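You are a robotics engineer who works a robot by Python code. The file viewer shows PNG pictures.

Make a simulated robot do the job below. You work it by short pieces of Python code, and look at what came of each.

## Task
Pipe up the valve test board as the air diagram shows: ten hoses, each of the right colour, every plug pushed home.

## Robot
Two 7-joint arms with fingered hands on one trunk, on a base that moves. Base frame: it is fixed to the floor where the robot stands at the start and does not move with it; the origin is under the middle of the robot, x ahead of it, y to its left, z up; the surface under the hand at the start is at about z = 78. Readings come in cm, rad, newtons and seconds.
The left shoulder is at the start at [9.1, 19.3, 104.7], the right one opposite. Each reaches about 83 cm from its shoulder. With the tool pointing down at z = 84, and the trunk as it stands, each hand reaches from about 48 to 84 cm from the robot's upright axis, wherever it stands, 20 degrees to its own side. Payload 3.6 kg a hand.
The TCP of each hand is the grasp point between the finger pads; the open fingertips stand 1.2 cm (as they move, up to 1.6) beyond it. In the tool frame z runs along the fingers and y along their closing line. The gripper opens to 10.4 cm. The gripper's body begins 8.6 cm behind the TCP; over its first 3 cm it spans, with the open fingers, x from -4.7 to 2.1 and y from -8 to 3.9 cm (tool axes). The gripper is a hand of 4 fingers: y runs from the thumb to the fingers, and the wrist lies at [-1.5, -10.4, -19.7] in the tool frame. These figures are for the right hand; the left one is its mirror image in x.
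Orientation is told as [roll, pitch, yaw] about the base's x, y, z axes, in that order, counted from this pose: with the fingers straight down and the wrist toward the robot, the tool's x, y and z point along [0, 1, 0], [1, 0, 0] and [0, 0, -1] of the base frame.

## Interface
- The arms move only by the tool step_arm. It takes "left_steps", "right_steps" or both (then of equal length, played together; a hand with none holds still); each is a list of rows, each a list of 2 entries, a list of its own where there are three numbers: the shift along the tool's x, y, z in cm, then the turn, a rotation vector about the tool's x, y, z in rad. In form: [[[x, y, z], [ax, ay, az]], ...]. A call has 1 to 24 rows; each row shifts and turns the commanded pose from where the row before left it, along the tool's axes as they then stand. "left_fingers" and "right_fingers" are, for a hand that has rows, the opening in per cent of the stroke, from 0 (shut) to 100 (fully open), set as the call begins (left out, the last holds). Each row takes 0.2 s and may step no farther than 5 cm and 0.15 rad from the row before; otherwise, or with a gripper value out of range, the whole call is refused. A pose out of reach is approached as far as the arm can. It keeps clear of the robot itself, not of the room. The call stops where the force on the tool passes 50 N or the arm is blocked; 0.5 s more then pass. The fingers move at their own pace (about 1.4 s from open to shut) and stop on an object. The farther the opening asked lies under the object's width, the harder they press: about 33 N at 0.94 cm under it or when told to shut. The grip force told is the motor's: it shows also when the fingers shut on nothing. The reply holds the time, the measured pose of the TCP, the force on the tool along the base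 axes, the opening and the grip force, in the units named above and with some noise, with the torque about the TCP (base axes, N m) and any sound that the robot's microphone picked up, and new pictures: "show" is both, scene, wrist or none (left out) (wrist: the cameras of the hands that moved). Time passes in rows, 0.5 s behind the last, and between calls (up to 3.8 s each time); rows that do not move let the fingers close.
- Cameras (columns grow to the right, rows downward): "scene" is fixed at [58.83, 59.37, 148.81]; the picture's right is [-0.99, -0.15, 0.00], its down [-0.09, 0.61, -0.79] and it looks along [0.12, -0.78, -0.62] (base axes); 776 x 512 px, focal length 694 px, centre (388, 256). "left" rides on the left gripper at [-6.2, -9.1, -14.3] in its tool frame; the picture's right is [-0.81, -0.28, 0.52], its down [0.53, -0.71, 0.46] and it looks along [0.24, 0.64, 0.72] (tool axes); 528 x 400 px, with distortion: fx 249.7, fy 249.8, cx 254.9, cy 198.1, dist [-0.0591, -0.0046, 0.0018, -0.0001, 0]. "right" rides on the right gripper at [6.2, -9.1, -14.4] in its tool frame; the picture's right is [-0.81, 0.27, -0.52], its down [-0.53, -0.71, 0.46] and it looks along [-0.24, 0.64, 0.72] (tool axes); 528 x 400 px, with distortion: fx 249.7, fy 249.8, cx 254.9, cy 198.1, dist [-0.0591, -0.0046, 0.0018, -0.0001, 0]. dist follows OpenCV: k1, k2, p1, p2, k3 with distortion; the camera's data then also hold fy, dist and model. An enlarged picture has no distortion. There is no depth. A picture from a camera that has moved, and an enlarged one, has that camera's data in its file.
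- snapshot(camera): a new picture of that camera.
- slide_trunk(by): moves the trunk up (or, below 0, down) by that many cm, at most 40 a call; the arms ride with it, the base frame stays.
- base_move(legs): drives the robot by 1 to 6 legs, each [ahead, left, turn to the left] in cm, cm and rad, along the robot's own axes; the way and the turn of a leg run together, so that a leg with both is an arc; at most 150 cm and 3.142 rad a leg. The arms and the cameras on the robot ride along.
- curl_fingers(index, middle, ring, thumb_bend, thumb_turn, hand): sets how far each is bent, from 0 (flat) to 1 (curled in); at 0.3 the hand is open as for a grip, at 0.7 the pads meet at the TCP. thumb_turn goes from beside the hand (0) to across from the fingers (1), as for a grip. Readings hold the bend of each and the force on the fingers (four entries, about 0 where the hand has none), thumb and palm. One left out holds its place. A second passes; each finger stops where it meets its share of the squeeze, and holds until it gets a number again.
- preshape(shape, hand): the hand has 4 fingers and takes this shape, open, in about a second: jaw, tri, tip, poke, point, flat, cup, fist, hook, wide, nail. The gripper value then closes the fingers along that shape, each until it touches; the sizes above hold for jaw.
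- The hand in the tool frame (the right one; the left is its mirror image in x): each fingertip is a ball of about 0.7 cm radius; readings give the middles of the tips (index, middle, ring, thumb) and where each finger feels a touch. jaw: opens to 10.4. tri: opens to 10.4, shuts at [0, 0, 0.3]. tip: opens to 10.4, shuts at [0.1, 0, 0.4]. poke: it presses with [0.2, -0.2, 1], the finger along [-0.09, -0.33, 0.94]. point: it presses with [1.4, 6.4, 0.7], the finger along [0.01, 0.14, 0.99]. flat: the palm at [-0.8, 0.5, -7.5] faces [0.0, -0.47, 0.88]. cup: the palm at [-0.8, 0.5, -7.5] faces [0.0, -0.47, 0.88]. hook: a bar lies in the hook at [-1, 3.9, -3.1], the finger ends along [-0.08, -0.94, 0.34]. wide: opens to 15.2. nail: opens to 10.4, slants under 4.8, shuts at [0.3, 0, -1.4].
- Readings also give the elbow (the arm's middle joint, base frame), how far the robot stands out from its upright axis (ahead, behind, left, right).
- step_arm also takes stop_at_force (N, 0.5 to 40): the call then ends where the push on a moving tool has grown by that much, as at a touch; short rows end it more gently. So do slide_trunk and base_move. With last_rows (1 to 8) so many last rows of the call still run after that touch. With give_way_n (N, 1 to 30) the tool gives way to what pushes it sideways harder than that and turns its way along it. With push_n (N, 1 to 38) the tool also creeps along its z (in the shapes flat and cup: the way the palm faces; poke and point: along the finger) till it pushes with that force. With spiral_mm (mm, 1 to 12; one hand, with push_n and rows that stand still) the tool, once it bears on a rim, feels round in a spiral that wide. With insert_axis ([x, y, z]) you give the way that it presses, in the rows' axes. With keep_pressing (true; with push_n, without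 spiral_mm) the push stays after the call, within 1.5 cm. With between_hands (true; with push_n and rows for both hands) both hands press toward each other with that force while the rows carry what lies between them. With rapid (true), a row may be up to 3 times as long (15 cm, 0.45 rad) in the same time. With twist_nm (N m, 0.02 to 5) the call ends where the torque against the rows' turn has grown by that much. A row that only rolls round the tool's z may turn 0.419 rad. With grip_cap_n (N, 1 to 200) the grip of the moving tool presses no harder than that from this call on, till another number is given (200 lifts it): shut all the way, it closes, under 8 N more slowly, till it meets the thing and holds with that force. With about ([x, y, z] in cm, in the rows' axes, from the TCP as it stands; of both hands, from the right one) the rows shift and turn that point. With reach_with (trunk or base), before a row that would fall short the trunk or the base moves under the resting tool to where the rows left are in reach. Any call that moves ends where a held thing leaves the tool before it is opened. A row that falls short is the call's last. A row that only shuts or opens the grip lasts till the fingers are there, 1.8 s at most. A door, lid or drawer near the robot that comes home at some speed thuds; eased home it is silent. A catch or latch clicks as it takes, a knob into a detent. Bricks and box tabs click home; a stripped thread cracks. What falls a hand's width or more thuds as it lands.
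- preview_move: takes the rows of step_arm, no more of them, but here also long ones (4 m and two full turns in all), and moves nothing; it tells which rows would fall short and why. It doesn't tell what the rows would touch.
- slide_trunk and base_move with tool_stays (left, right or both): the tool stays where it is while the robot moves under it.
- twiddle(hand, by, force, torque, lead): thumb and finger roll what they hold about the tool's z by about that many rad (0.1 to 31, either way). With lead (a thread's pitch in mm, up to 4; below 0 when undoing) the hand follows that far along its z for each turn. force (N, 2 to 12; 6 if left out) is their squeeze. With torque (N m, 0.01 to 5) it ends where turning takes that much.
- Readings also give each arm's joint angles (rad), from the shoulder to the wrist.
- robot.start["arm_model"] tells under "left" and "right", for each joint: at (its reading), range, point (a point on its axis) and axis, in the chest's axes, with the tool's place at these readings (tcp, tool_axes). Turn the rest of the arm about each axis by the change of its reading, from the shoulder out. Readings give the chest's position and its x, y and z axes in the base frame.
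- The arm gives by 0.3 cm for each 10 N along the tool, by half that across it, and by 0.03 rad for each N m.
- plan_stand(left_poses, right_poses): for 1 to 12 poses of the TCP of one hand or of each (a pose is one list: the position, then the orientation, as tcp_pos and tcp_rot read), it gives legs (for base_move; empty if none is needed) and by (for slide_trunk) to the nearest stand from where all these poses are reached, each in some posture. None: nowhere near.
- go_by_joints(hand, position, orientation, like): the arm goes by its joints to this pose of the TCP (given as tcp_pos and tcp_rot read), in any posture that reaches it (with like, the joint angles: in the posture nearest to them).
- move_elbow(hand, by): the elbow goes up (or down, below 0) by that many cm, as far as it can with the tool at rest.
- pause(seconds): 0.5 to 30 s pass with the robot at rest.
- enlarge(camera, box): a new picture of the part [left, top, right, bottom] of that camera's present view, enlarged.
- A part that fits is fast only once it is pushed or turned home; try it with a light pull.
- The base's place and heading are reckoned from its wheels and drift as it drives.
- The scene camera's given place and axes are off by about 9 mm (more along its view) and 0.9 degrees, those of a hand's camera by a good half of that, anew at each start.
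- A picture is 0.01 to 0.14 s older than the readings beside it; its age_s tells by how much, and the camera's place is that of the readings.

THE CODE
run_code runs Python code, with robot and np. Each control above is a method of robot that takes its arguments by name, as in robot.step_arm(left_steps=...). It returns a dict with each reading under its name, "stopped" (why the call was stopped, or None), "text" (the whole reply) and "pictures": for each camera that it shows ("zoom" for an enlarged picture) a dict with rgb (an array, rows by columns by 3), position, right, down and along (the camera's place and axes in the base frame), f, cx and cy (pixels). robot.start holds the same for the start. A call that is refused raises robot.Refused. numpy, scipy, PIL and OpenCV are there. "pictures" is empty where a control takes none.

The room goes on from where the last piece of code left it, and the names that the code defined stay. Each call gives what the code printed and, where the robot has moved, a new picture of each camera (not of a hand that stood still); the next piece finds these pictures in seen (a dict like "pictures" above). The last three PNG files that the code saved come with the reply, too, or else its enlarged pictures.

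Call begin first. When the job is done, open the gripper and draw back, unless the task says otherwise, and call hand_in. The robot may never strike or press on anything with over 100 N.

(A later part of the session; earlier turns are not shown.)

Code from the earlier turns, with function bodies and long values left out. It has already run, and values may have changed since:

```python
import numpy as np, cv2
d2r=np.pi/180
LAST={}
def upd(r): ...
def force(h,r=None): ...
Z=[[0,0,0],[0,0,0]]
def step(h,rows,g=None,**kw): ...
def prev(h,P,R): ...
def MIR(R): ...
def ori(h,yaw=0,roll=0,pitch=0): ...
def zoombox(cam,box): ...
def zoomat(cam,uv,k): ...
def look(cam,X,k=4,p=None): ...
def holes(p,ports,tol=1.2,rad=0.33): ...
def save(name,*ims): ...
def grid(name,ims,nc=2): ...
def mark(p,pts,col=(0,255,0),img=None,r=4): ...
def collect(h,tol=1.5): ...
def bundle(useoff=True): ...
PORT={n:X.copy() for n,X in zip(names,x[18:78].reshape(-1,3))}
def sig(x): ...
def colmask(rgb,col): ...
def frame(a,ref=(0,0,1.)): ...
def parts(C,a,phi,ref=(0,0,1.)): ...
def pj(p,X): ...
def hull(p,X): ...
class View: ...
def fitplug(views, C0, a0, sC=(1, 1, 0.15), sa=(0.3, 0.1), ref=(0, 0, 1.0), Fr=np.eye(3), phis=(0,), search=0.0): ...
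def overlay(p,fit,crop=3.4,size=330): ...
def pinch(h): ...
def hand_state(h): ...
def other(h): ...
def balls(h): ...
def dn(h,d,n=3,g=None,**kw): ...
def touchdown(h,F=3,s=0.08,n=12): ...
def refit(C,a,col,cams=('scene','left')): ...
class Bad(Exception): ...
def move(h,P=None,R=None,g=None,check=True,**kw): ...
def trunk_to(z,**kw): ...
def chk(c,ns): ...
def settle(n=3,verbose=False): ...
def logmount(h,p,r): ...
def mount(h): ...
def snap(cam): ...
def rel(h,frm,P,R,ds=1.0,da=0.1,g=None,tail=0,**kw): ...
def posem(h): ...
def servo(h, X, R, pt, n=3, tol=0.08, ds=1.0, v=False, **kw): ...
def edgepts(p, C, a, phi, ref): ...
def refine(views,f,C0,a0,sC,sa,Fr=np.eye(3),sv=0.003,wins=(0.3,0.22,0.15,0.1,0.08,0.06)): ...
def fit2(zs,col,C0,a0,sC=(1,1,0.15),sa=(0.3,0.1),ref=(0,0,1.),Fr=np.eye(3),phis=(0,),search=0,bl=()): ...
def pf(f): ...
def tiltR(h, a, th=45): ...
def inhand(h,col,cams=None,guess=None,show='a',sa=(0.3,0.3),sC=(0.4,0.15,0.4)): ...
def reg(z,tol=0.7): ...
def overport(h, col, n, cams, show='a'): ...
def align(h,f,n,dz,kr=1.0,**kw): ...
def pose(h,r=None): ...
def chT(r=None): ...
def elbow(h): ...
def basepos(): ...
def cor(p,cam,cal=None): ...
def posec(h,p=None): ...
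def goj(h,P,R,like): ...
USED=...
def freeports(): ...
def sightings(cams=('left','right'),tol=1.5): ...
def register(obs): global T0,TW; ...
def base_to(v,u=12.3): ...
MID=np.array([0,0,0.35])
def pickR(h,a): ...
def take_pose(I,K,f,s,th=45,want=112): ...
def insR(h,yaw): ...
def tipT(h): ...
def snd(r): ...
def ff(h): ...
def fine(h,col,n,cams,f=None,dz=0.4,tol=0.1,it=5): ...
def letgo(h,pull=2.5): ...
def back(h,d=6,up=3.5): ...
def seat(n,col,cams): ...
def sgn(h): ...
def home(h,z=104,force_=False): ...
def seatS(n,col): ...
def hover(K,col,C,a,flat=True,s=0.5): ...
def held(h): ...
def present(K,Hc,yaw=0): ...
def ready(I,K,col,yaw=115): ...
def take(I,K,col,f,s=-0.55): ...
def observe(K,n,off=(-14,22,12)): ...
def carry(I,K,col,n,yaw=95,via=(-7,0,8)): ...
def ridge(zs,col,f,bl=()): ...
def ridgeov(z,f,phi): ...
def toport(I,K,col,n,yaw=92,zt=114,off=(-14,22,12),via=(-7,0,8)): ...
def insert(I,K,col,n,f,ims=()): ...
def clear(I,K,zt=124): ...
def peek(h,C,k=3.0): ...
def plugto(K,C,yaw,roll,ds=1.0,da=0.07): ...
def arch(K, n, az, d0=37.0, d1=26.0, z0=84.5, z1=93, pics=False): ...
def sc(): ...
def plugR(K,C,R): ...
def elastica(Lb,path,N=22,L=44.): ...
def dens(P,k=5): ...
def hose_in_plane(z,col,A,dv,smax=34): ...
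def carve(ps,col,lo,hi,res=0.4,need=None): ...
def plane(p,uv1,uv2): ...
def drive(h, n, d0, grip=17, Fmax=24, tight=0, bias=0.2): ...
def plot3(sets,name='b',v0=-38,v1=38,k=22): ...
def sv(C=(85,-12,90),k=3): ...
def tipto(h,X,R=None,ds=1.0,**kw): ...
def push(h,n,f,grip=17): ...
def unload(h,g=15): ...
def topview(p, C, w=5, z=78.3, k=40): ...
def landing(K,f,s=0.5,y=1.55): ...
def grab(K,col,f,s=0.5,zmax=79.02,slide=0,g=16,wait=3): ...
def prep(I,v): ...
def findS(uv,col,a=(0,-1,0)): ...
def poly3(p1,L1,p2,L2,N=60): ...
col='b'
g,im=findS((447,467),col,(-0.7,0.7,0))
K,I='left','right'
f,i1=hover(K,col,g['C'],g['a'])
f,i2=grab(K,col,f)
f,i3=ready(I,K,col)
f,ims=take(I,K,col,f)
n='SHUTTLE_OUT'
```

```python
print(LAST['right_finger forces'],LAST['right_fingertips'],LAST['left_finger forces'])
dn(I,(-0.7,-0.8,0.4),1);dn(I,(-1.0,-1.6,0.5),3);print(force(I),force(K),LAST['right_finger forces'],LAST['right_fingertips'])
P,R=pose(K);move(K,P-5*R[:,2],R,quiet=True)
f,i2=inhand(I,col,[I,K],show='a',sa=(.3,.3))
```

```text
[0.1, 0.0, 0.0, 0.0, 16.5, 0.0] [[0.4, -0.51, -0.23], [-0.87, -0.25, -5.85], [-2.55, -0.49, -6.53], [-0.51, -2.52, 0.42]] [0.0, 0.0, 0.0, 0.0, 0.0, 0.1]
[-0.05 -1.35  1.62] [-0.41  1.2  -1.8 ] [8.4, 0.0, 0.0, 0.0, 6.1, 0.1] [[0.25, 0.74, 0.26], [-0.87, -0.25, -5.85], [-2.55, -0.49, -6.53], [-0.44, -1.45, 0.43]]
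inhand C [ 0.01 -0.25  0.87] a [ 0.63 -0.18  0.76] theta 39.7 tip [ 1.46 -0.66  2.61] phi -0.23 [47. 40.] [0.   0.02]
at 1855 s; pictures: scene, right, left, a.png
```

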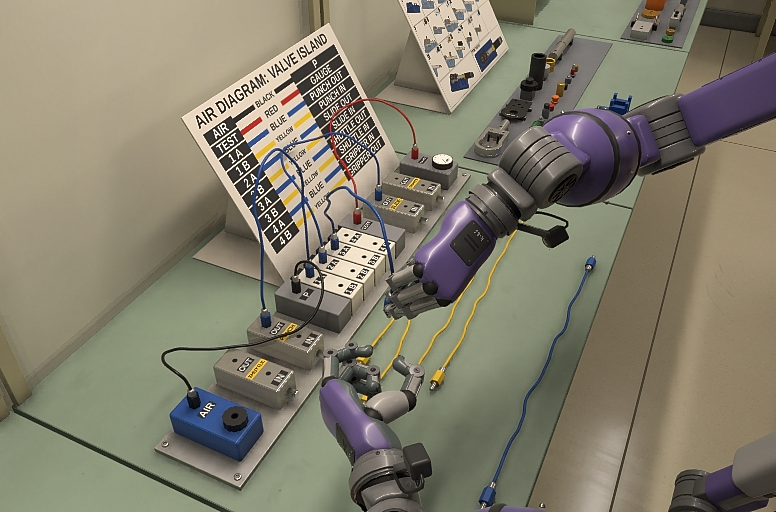

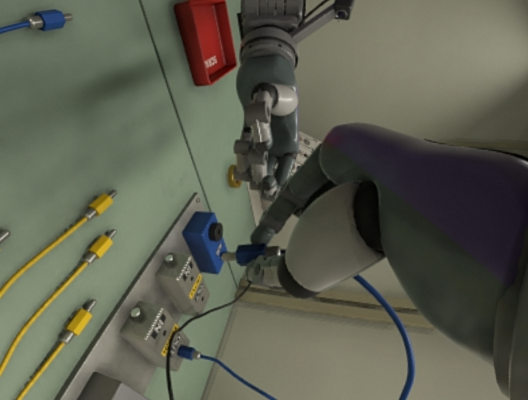

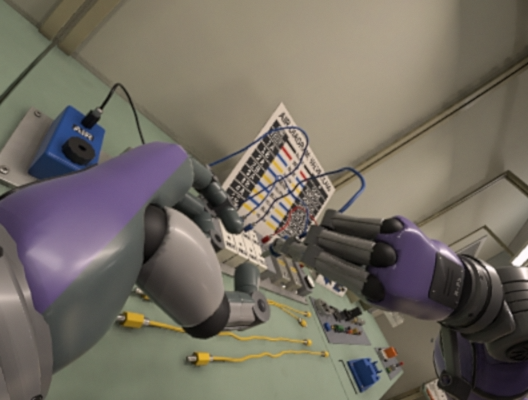

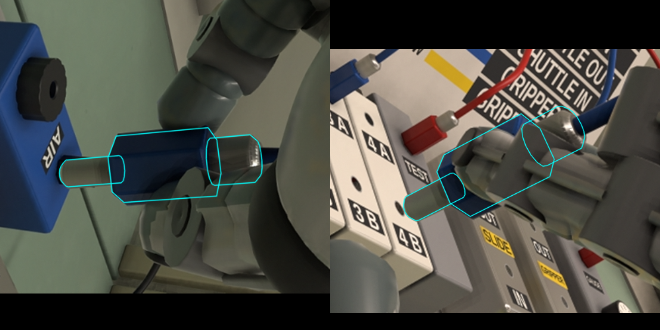

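```python
new='''
def toport(I,K,col,n,yaw=92,zt=114,off=(-14,22,12),via=(-7,0,8)):
    P,R=pose(I);Pt=PORT[n];vI=0.35*P[1]+0.65*Pt[1]
    PK,RK=pose(K);move(K,PK-5*RK[:,2],RK,quiet=True)
    kfirst=sgn(K)*(Pt[1]-P[1])>-1
    if kfirst: observe(K,n,off)
    move(I,[65,vI,96],insR(I,yaw+5),ds=1.5,quiet=True);held(I)
    if not kfirst: observe(K,n,off)
    trunk_to(zt,tool_stays='both');held(I)
    return carry(I,K,col,n,yaw,via)
'''
open('/workdir/lib.py','a').write(new);exec(new)
print(pose(I)[0],pose(K)[0])
observe(K,n,(-15,20,12))
print(ff(I),LAST['right_fingertips'])
move(I,[66,22,96],insR(I,95),ds=1.5,quiet=True);held(I)
trunk_to(109,tool_stays='both');held(I)
f,i1=carry(I,K,col,n,92);save('a',*i1);print(ff(I),LAST['right_fingertips'])
```

```text
[63.27 19.92 95.99] [60.99 25.77 94.79]
left at [68.53 45.44 94.71] err 0.12 0.009 F [0.83 1.4  0.  ] elb [ 29.3   46.06 108.43] q [ 0.85  0.89 -0.14  1.01  1.92 -1.31 -2.58]
(5.6, 5.6) [[0.18, 0.86, 0.35], [-0.87, -0.25, -5.85], [-2.55, -0.49, -6.53], [-0.36, -1.47, 0.26]]
trunk [19.55, -2.93, 109.1] None
right at [83.   25.37 89.33] err 0.27 0.010 F [-1.19 -0.89 -0.3 ] elb [ 51.43  -9.07 103.99] q [ 2.02 -0.13 -1.44  0.76  1.47 -0.52 -0.93]
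tip-port [ 0.04 -0.17  1.05] a [-0.   -0.01 -1.  ] inl [46. 34.] off [0.   0.04] reg [True, True] dP [ 0.07 -0.07 -0.04] HOLD [ 0.04 -0.27  0.78] [ 0.63 -0.18  0.75]
(5.5, 5.5) [[0.18, 0.86, 0.35], [-0.87, -0.25, -5.85], [-2.55, -0.49, -6.53], [-0.41, -1.4, 0.26]]
at 1873 s; pictures: scene, right, left, a.png
```

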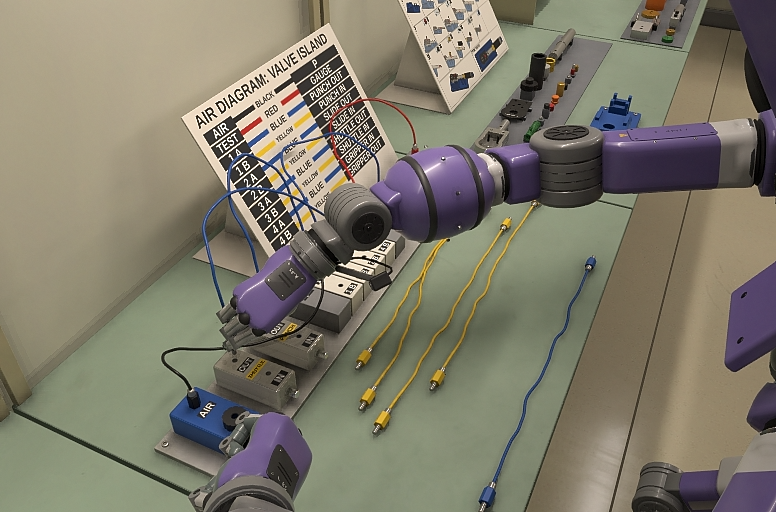

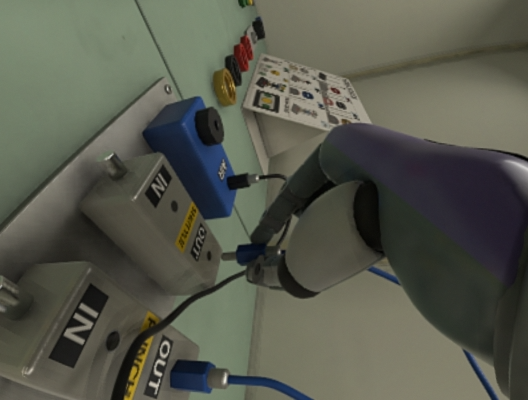

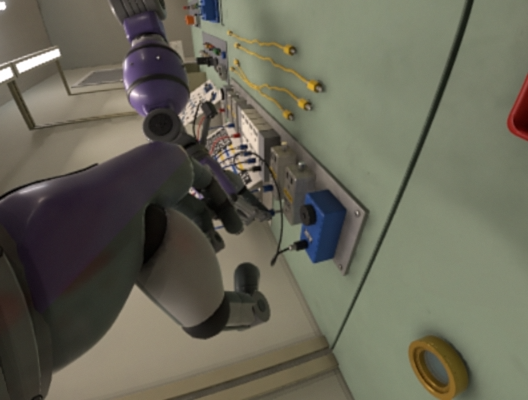

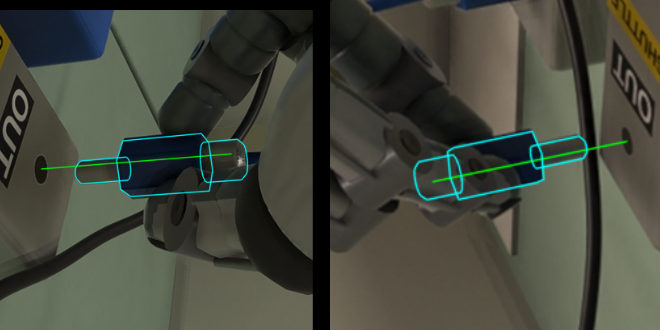

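```python
Pt=PORT[n]
f,i2=fine(I,col,n,[I,K],f)
z0=pose(I)[0][2]-(f['tip']-Pt)[2];log=[]
for i in range(16):
    r=dn(I,(0,0,-0.15),2);F=force(I);d=z0-pose(I)[0][2];log.append('%.2f:%.1f(%.0f,%.0f)'%(d,F[2],F[0],F[1]))
    if F[2]>6.5 or d>0.95 or min(ff(I))<1: break
print(log,ff(I),LAST['right_fingertips'])
zs=[reg(look(I,Pt+[0,0,1.5],4))[0],reg(look(K,Pt+[0,0,1.5],6))[0]]
g=fit2(zs[:2],col,Pt+[0,0,1.6],(0,0,-1),sC=(.2,.2,.4),sa=(.15,.15),ref=(1.,0,0),phis=(0,.35,.7),bl=balls(I));print(g['C']-Pt,g['a'],g['phi'],g['inl'],pinch(I)-Pt)
save('a',*i2,*[overlay(z,g) for z in zs])
```

```text
tip-port [ 0.03 -0.07  0.54] a [ 0.  0. -1.] inl [45. 31.] off [0.   0.03] reg [True, True] dP [ 0.01 -0.01 -0.  ] HOLD [ 0.05 -0.3   0.74] [ 0.63 -0.18  0.76]
['-0.35:-0.1(0,-0)', '-0.30:0.1(0,-0)', '-0.05:0.2(0,0)', '0.11:0.7(0,1)', '0.30:0.8(-0,1)', '0.34:1.6(-0,1)', '0.39:2.6(0,0)', '0.58:3.9(-0,0)', '0.73:2.8(-1,1)', '0.75:4.6(-0,0)', '0.80:4.8(-1,0)', '0.87:7.1(-1,-1)'] (6.0, 6.1) [[0.16, 0.94, 0.33], [-0.87, -0.25, -5.85], [-2.55, -0.49, -6.53], [-0.6, -1.26, 0.32]]
[-0.02  0.08  1.71] [-0.03 -0.01 -1.  ] 0.24324291181459687 [39. 18.] [-0.05  0.19  1.97]
at 1884 s; pictures: scene, right, a.png
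```

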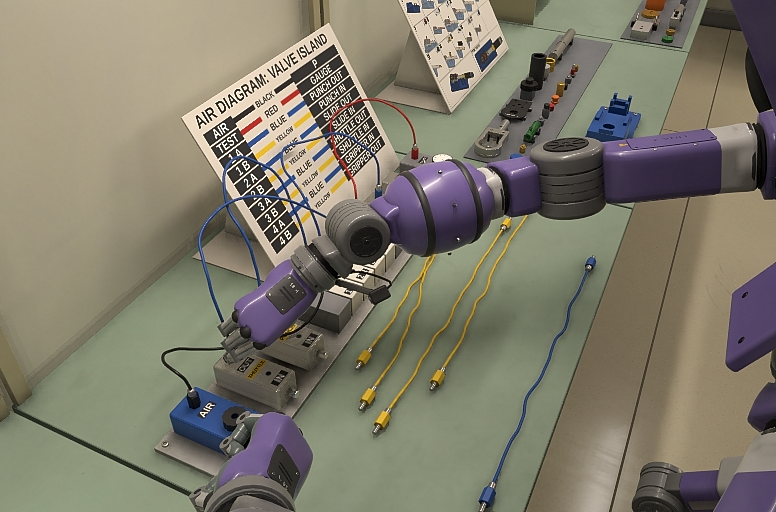

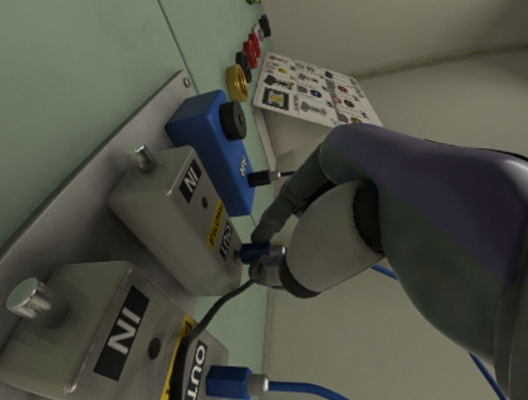

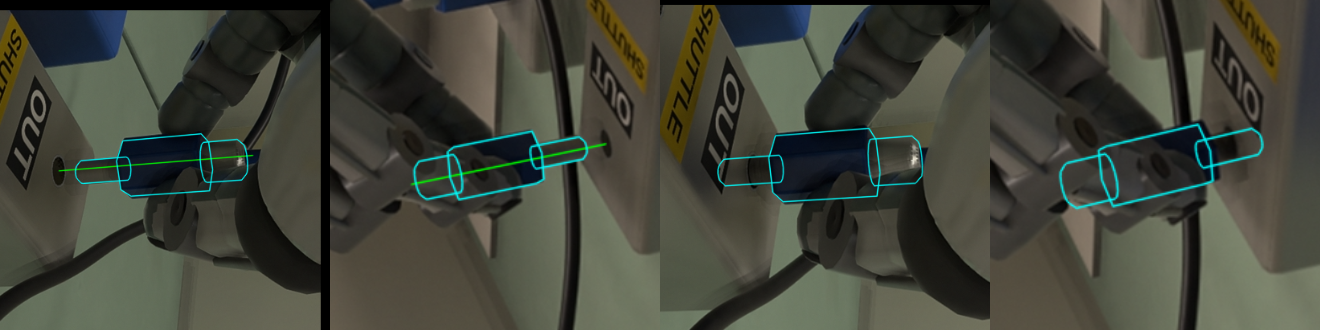

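```python
new='''
def stand(I,K,col,n,h=1.6):
    Pt=PORT[n];zs=[reg(look(I,Pt+[0,0,1.5],4))[0],reg(look(K,Pt+[0,0,1.5],6))[0]]
    g=fit2(zs,col,Pt+[0,0,h],(0,0,-1),sC=(.2,.2,.4),sa=(.15,.15),ref=(1.,0,0),phis=(0,.35,.7),bl=balls(I));print('stand',g['C']-Pt,g['a'],'phi %.2f'%g['phi'],g['inl'])
    return g,[overlay(z,g) for z in zs]
def regrip(I,K,col,n,h=1.6,want=92):
    unload(I,16);g,ims=stand(I,K,col,n,h);Pt=PORT[n]
    ys=[-sgn(I)*(-(g['phi']/d2r+60*k)) for k in range(-6,7)]
    cands=[]
    for k in range(6):
        t=g['phi']+k*np.pi/3;nn=np.array([np.sin(t),np.cos(t)]);cands.append(np.arctan2(-nn[0],-sgn(I)*nn[1])/d2r)
    y=min(cands,key=lambda c:abs(c-want));y=float(np.clip(y,want-12,want+12));print('yaw',y,np.round(cands))
    R=ori(I,y,-45,0);G=g['C']-0.58*g['a'];G[:2]=(G[:2]+Pt[:2])/2
    servo(I,G,R,MID,n=2,ds=0.4,tol=0.12,stop_at_force=3)
    step(I,[Z]*6,g=0,grip_cap_n=5);print('regrip',ff(I),force(I),pinch(I)-Pt,LAST[I+'_fingertips'][0],LAST[I+'_fingertips'][3]);held(I)
    return 2.3-(g['C']-Pt)[2],ims
'''
open('/workdir/lib.py','a').write(new);exec(new)
d0,i2=regrip(I,K,col,n,1.7)
sn=drive(I,n,d0)
if sn:
    unload(I);back(I);USED[n]=col
    g,i3,zs=seat(n,col,[I,K]);save('a',*i2,*i3,seatS(n,col))
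else: save('a',*i2,look(I,Pt+[0,0,1.5],4))
```

```text
stand [-0.07  0.04  1.74] [-0.02  0.01 -1.  ] phi 0.21 [42. 25.]
yaw 104.0 [ -12.  -72. -132.  168.  108.   48.]
regrip (6.0, 5.3) [-0.37  0.47  0.4 ] [0.03 0.02 2.23] [0.07, 1.14, 0.5] [-0.02, -1.33, 0.28]
drive 0.63:3.5(-0,1) 0.67:4.2(0,1) 0.71:6.5(-0,1) 0.72:8.4(-1,1) 0.77:11.7(-2,-0) 0.89:11.7(-1,1) 0.92:12.3(-1,1) 1.07:8.7(0,1)* 1.20:10.0(1,0) 1.22:10.1(2,1) 1.23:10.5(2,1) 1.23:10.7(-0,1) 1.33:13.5(-2,2) 1.32:13.9(-3,2) 1.30:13.1(2,4) 1.31:14.0(-1,2) 1.33:15.3(0,1) 1.43:18.1(-3,1) snap 1 [0.15, 1.17, 0.48] [-0.13, -1.11, 0.2]
seat SHUTTLE_OUT hex centre over the port [-0.02  0.03  1.  ] [ 3. 46.]
seat (scene) SHUTTLE_OUT [-0.01 -0.01  0.92] [41.]
at 1911 s; pictures: scene, right, a.png
```

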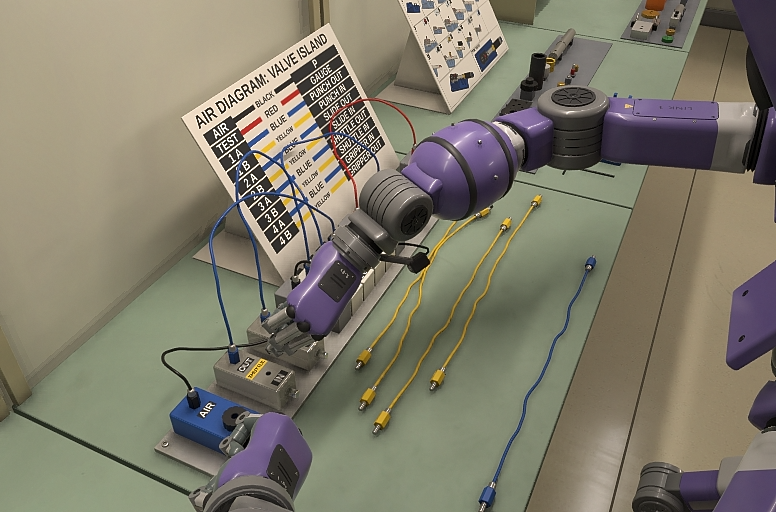

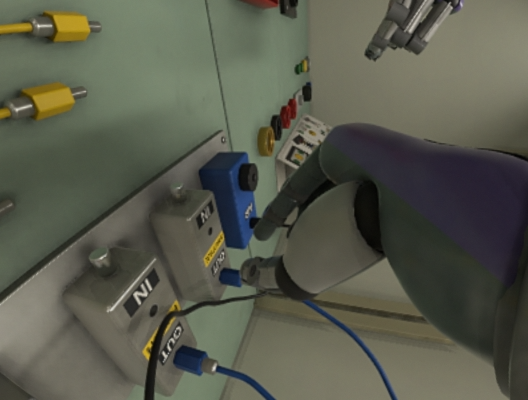

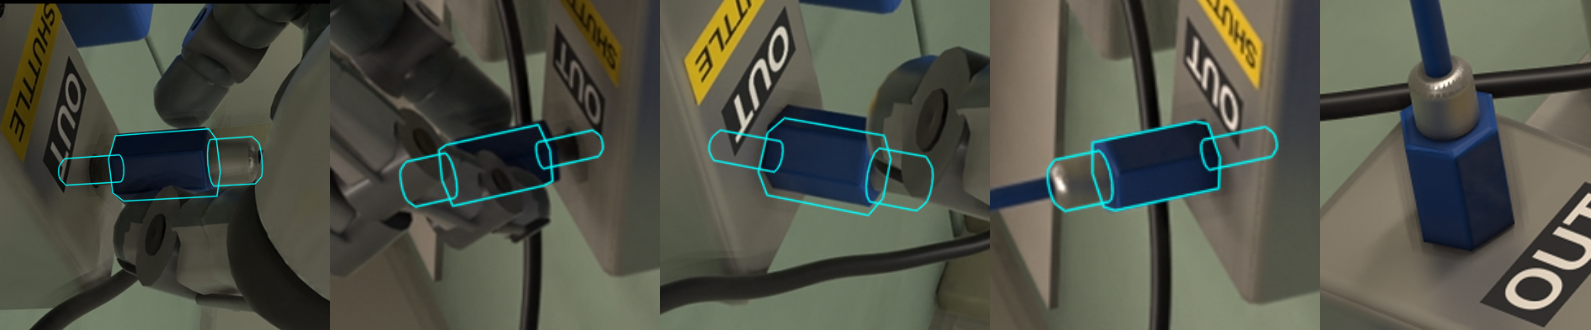

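```python
P,R=pose(I);move(I,P+[-8,-2,5],R,ds=1.5,quiet=True)
R=ori(I,15,0,-15)
move(I,[69,14,92],R,g=6,quiet=True)
move(I,[72.5,14,84.6],R,ds=1.5,stop_at_force=3,quiet=True);print(LAST['stopped'])
ims=[look(K,[80,16,84],4)['rgb']]
move(I,[82,14,84.6],R,ds=1.0,stop_at_force=3,quiet=True);print(LAST['stopped'],force(I))
ims+=[look(K,[80,16,84],4)['rgb']]
move(I,[74,14,85],R,ds=1.5,quiet=True);move(I,[66,8,96],R,quiet=True)
ims+=[look(K,[80,16,84],4)['rgb']]
save('a',*ims);save('b',look('scene',[80,16,84],5),look(I,[80,16,84],2))
```

```text
None
None [-0.02  0.41  0.  ]
at 1927 s; pictures: scene, right, a.png, b.png
```

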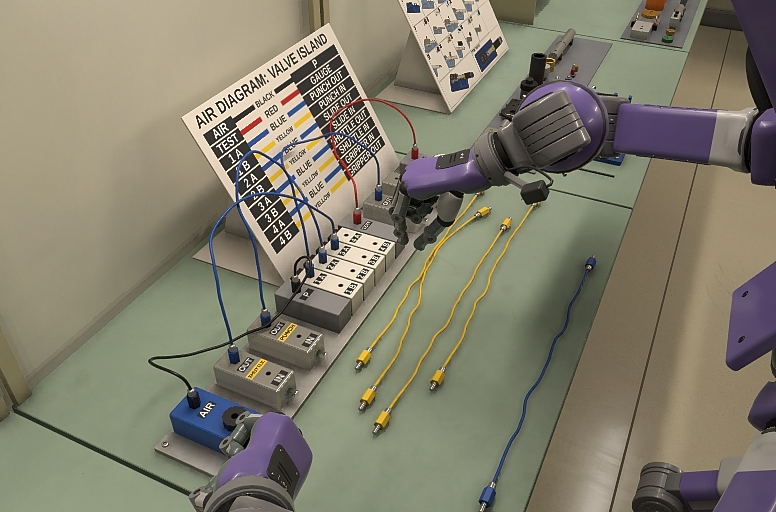

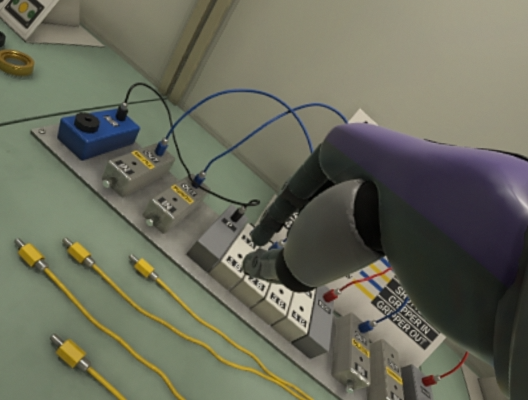

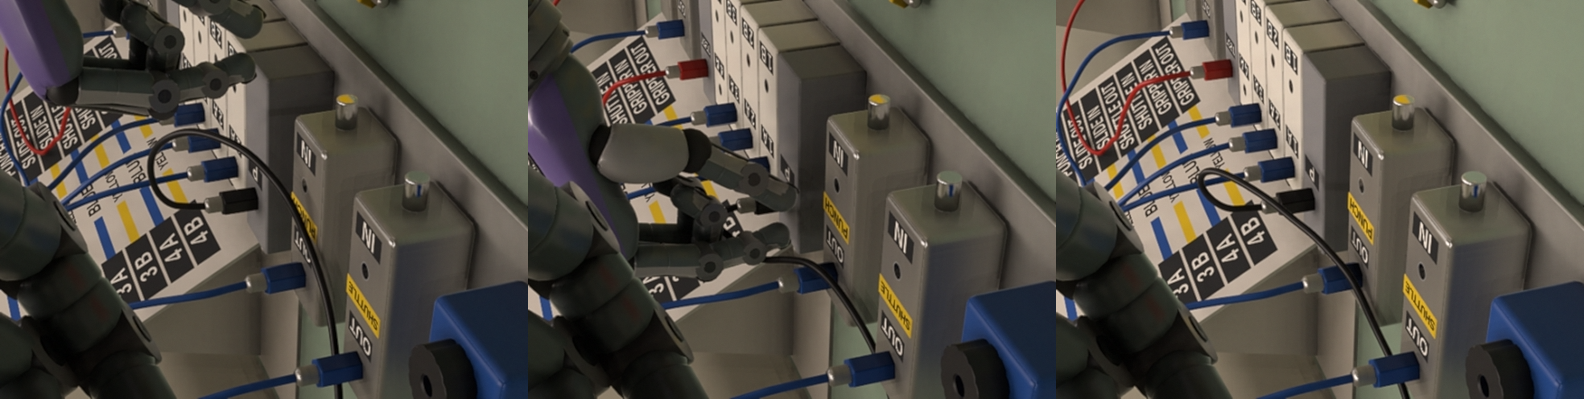

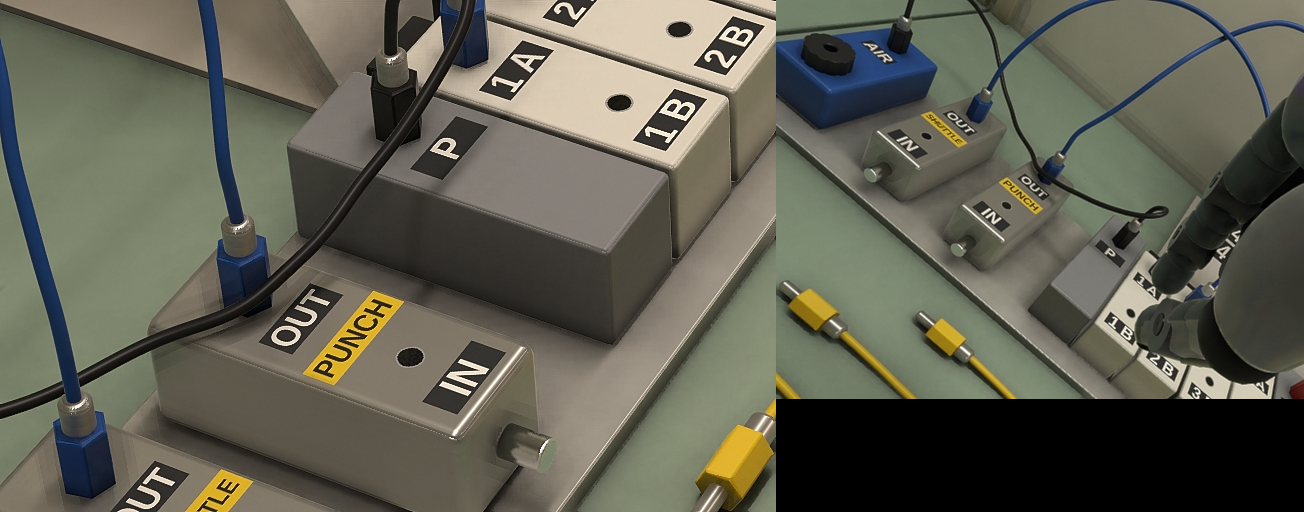

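```python
col='y';K,I='left','right'
g,im=findS((367,399),col,(0,1,0))
P,R=pose(K);move(K,[62,P[1]-4,101],ori(K,65,-15,0),quiet=True);move(K,[60,34,101],ori(K,10,10,0),quiet=True)
move(I,[60,-6,101],ori(I,40,-10,0),quiet=True)
trunk_to(122,tool_stays='both')
prep(I,16)
f,i1=hover(K,col,g['C'],g['a']);save('a',im,*i1,landing(K,f))
```

```text
scene C [66.63 20.44 78.6 ] a [ 0.  1. -0.] phi 0.07 inl [52.] off [0.]
trunk [16.99, -2.26, 121.42] None
left at [66.54 22.3  80.56] err 0.25 0.007 F [-0.35 -0.21 -0.1 ] elb [ 33.84  41.72 101.83] q [ 1.04  0.75 -0.93  1.76  0.43 -1.13  0.87]
plug C [66.4  20.55 78.6 ] a [-0.  1.  0.] phi 0.10 inl [51.] off [0.]
at 1942 s; pictures: scene, right, left, a.png
```

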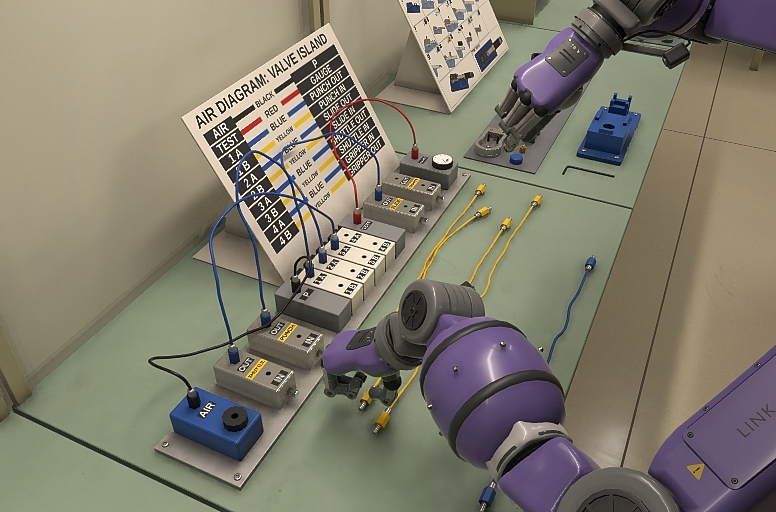

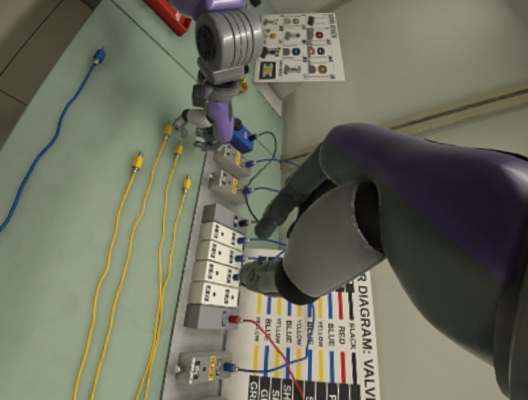

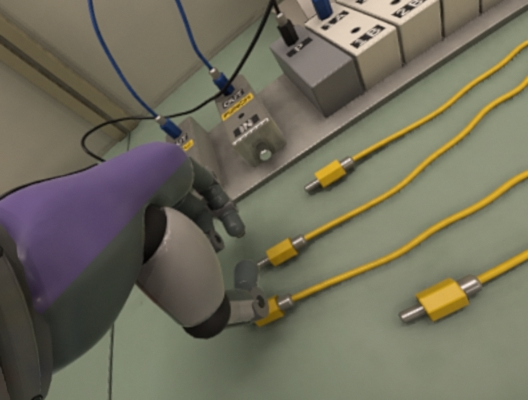

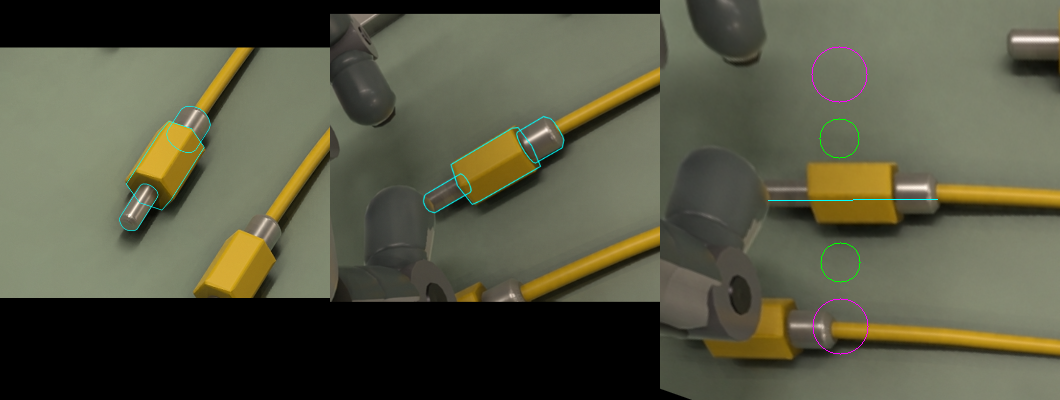

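```python
f,i2=grab(K,col,f,slide=-1.0,g=15)
P,R=pose(K);move(K,P+[0,0,1.5],R,quiet=True);move(K,P+[0,10,2],R,ds=0.8,quiet=True);held(K)
present(K,(63,18,93))
f,i3=ready(I,K,col)
save('a',*i2,*i3)
```

```text
down [ 0.04 -0.04  0.09] closed [ 0.15 -0.1   0.17] z 78.77 (5.2, 3.9) None
held (3.4, 3.2) [-0.43, 1.13, -1.43] [-0.24, -1.41, -1.57]
inhand C [-0.82 -0.08 -1.38] a [ 1.    0.03 -0.07] theta -93.9 tip [ 1.47 -0.02 -1.54] phi -0.49 [41.] [0.]
left at [63.05 16.5  92.12] err 0.14 0.001 F [ 0.41  0.02 -0.4 ] elb [24.24 39.34 95.22] q [ 0.55  0.6  -0.27  1.51  2.27 -0.76 -0.12]
right at [ 58.95  16.06 100.53] err 0.25 0.003 F [-0.4   0.61 -0.6 ] elb [ 46.52 -27.22 110.88] q [ 1.62  0.45 -1.33  1.99  1.03 -0.82 -0.72]
inhand C [-0.76  0.03 -1.13] a [ 0.99  0.07 -0.11] theta -96.3 tip [ 1.52  0.19 -1.38] phi 0.42 [47. 41.] [0.  0.1]
at 1977 s; pictures: scene, right, left, a.png
```

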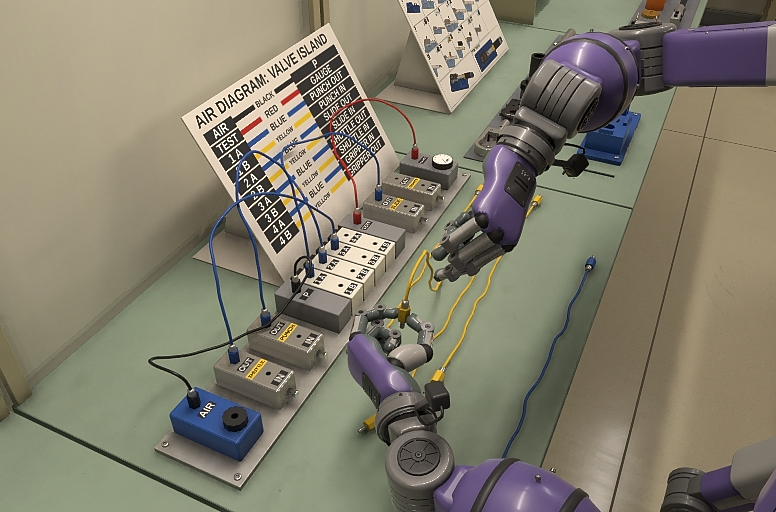

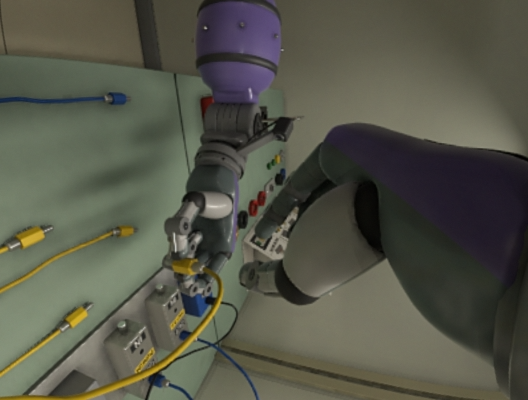

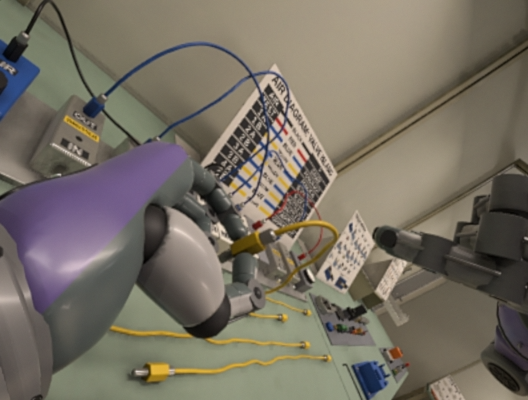

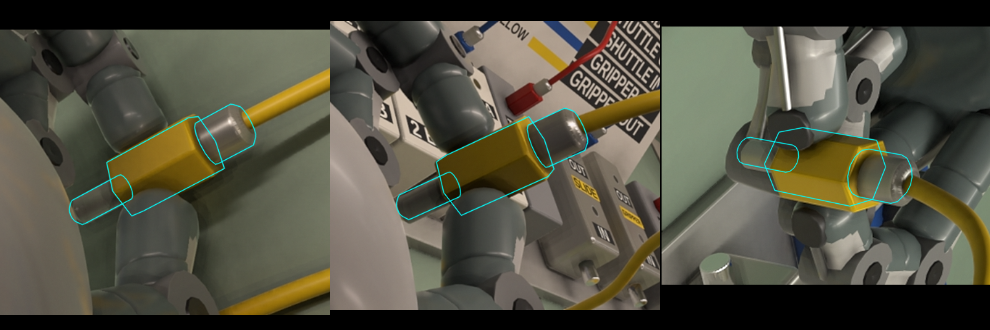

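```python
f,ims=take(I,K,col,f);save('b',*ims[2:])
n='PUNCH_IN'
f,i1=toport(I,K,col,n,yaw=92,zt=114,off=(-12,22,12));save('a',*i1)
```

```text
take angle 95
offset in tool [-0.02 -0.02  0.1 ] a [ 0.71 -0.    0.71] [43. 20.]
closed (5.2, 5.2) [0.09, 1.18, 0.4] [-0.02, -1.25, 0.31] K (3.6, 3.7)
inhand C [ 0.38 -0.11  0.67] a [ 0.7  -0.05  0.71] theta 44.4 tip [ 1.99 -0.23  2.31] phi -0.10 [45. 42.] [0.   0.01]
left at [66.34 40.1  94.69] err 0.21 0.007 F [ 0.45  0.24 -0.2 ] elb [ 24.85  48.52 105.29] q [ 0.65  1.01 -0.06  1.47  1.97 -1.13 -2.33]
trunk [18.67, -2.75, 114.05] None
right at [78.11 18.14 89.38] err 0.28 0.002 F [ 0.52 -0.68  0.7 ] elb [ 49.43 -17.66 101.25] q [ 1.69  0.14 -1.23  1.3   0.86 -0.73 -0.7 ]
tip-port [0.08 0.11 0.85] a [ 0.01  0.03 -1.  ] inl [36. 30.] off [0.   0.01] reg [True, True] dP [ 0.06 -0.12 -0.16] HOLD [ 0.38 -0.04  0.7 ] [ 0.69 -0.02  0.72]
at 2004 s; pictures: scene, right, left, b.png, a.png
```

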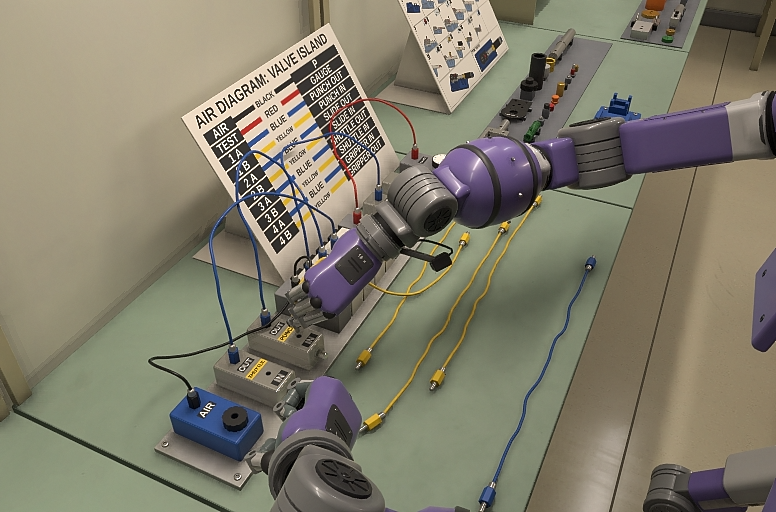

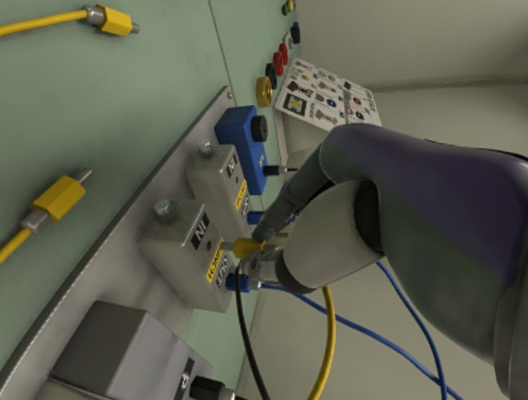

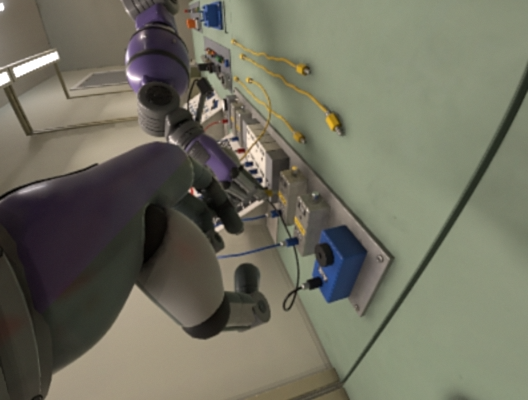

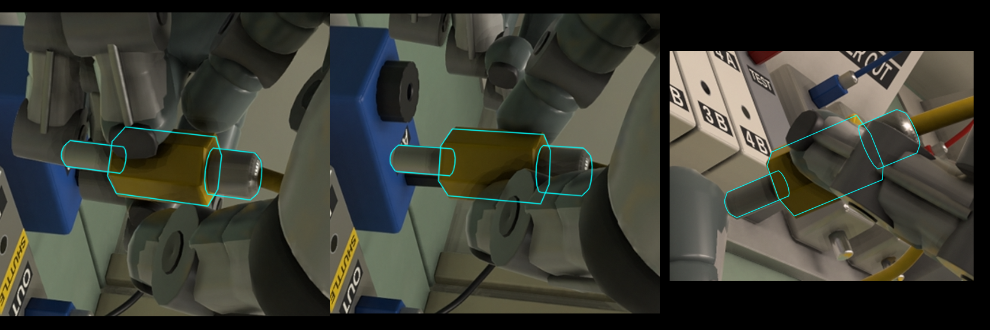

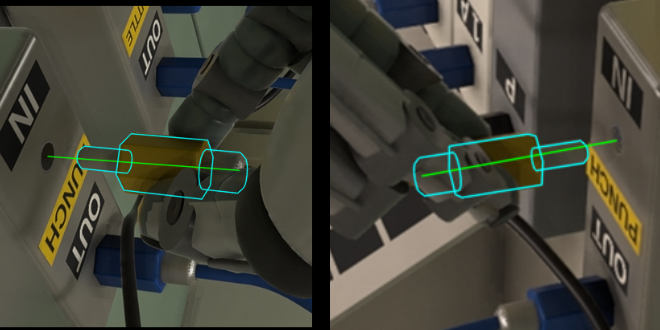

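```python
ims=insert(I,K,col,n,f,i1);save('a',*ims,seatS(n,col))
```

```text
tip-port [ 0.08 -0.04  0.43] a [ 0.    0.04 -1.  ] inl [39. 29.] off [0.   0.02] reg [True, True] dP [-0.04 -0.05 -0.22] HOLD [ 0.35 -0.01  0.74] [ 0.7  -0.01  0.72]
['-0.28:0.0(0,-0)', '-0.00:-0.0(0,-0)', '0.19:-0.5(0,0)', '0.24:2.5(0,0)', '0.21:4.7(-0,0)', '0.24:6.1(-0,1)']
Traceback (most recent call last):
  File "code169", line 1, in <module>
    ims=insert(I,K,col,n,f,i1);save('a',*ims,seatS(n,col))
Bad: pin on the rim
at 2009 s; pictures: scene, right, 3221_zoom.png, 3223_zoom.png
```

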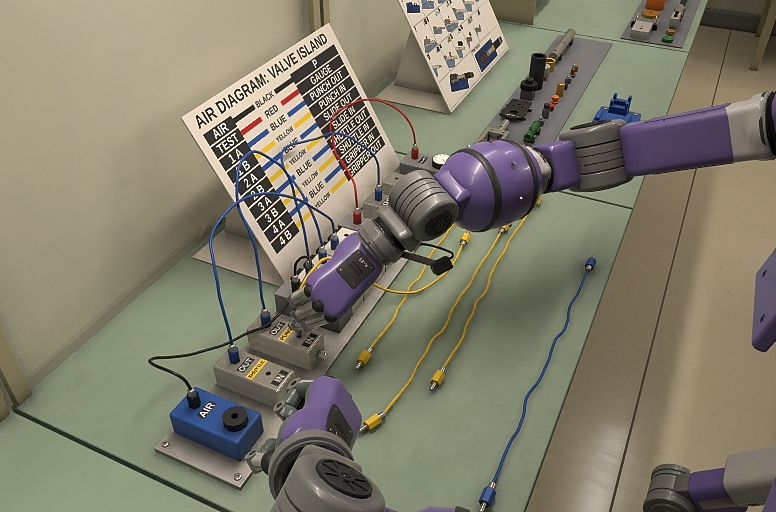

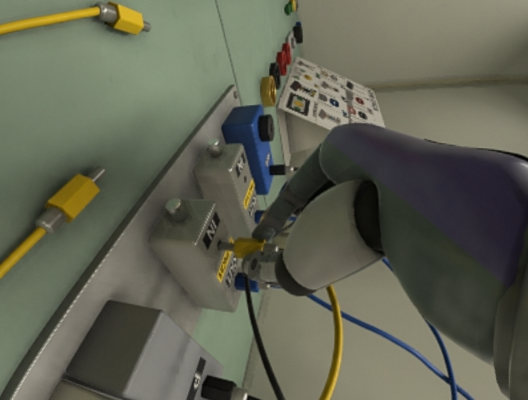

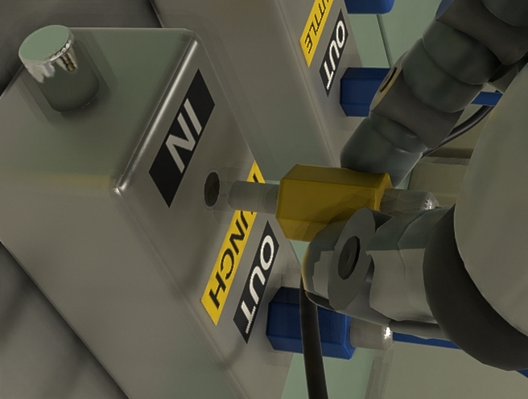

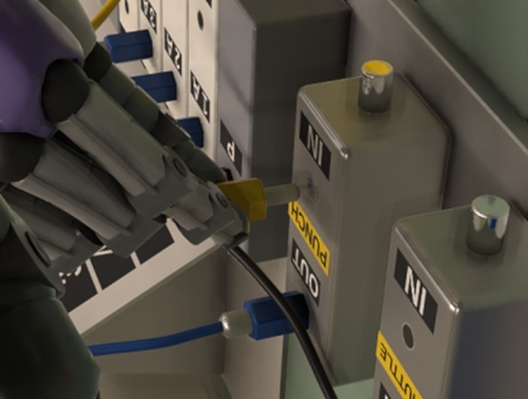

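```python
Pt=PORT[n]
f,i1=overport(I,col,n,[I,K],None)
def cross(z,X,f=None):
    im=z['rgb'].copy();ring=pj(z,X+0.33*np.array([[np.cos(a),np.sin(a),0] for a in np.linspace(0,6.283,24)]))
    cv2.polylines(im,[np.round(ring*16).astype(np.int32)],True,(0,255,0),1,cv2.LINE_AA,4)
    if f is not None:
        for Y in parts(f['C'],f['a'],f['phi'],f['ref']): cv2.polylines(im,[np.round(hull(z,Y)*16).astype(np.int32)],True,(0,255,255),1,cv2.LINE_AA,4)
    return im
zs=[look(I,Pt+[0,0,1],6),look(K,Pt+[0,0,1],9),look('scene',Pt+[0,0,1],16)]
print([list(holes(z,freeports(),0.7)) for z in zs])
save('a',*[cross(z,Pt,f) for z in zs]);save('b',*i1)
```

```text
tip-port [-0.05 -0.13  0.14] a [-0.01  0.   -1.  ] inl [39. 29.] off [0.   0.03] reg [True, True] dP [ 0.04 -0.05 -0.04] HOLD [0.36 0.01 0.75] [ 0.71 -0.05  0.7 ]
[[], [], []]
at 2009 s; pictures: a.png, b.png
```

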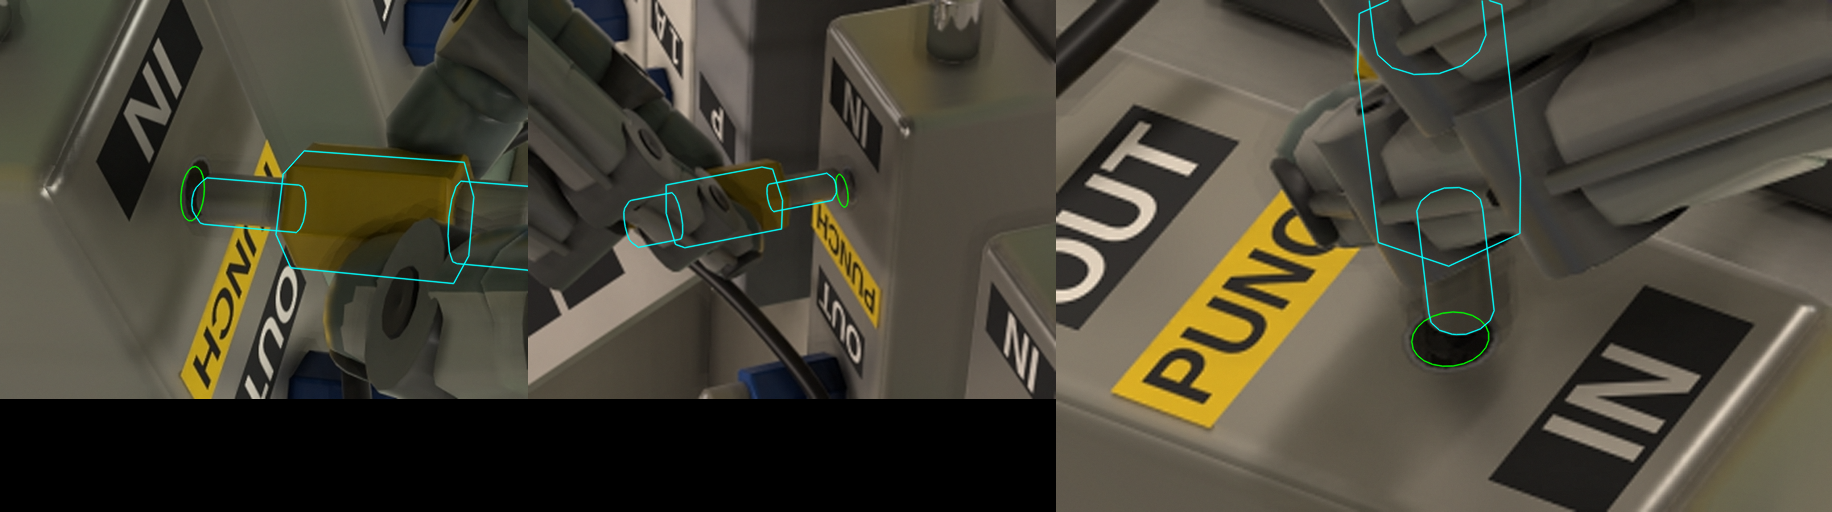

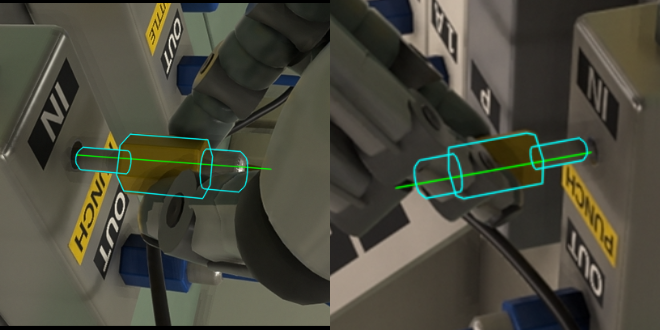

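```python
dn(I,(0.02,0.09,0.3),1)
f,i1=overport(I,col,n,[I,K],None)
f,i2=fine(I,col,n,[I,K],f,tol=0.07);i2=i2 or i1
save('a',*i2)
sn=push(I,n,f)
if sn:
    unload(I);back(I);USED[n]=col
    g,i3,zs=seat(n,col,[I,K]);save('a',*i2,*i3,seatS(n,col))
else: save('b',look(I,Pt+[0,0,1.5],4))
```

```text
tip-port [ 0.03 -0.1   0.42] a [-0.    0.01 -1.  ] inl [39. 28.] off [0.   0.02] reg [True, True] dP [ 0.01 -0.06 -0.12] HOLD [0.36 0.   0.72] [ 0.7  -0.05  0.71]
tip-port [ 0.06 -0.02  0.44] a [-0.01 -0.   -1.  ] inl [39. 29.] off [0.   0.01] reg [True, True] dP [ 0.08 -0.12 -0.1 ] HOLD [0.35 0.04 0.77] [ 0.7  -0.06  0.71]
enter -0.18:0.3(0,0) 0.09:-0.1(0,0) 0.03:-0.2(0,0) 0.17:0.2(-0,-0) 0.29:0.7(0,1) 0.36:1.8(0,1) 0.47:2.7(0,0)
drive 0.52:3.8(-0,0) 0.75:3.0(-0,1) 0.76:5.2(-0,0) 1.01:5.5(0,0) 0.89:6.9(-0,1) 0.92:8.3(0,0) 1.21:9.8(-0,0) 1.12:10.4(-0,1) 1.23:11.4(0,2) 1.41:11.4(2,2) 1.54:9.7(1,2)* 1.56:10.8(1,2) 1.53:12.9(1,2) 1.56:15.5(-1,3) 1.68:16.8(0,3) snap 1 [0.09, 1.08, 0.37] [-0.18, -0.97, 0.29]
seat PUNCH_IN hex centre over the port [-0.03  0.07  1.08] [28. 44.]
seat (scene) PUNCH_IN [-0.   -0.    0.98] [39.]
at 2035 s; pictures: scene, right, a.png
```

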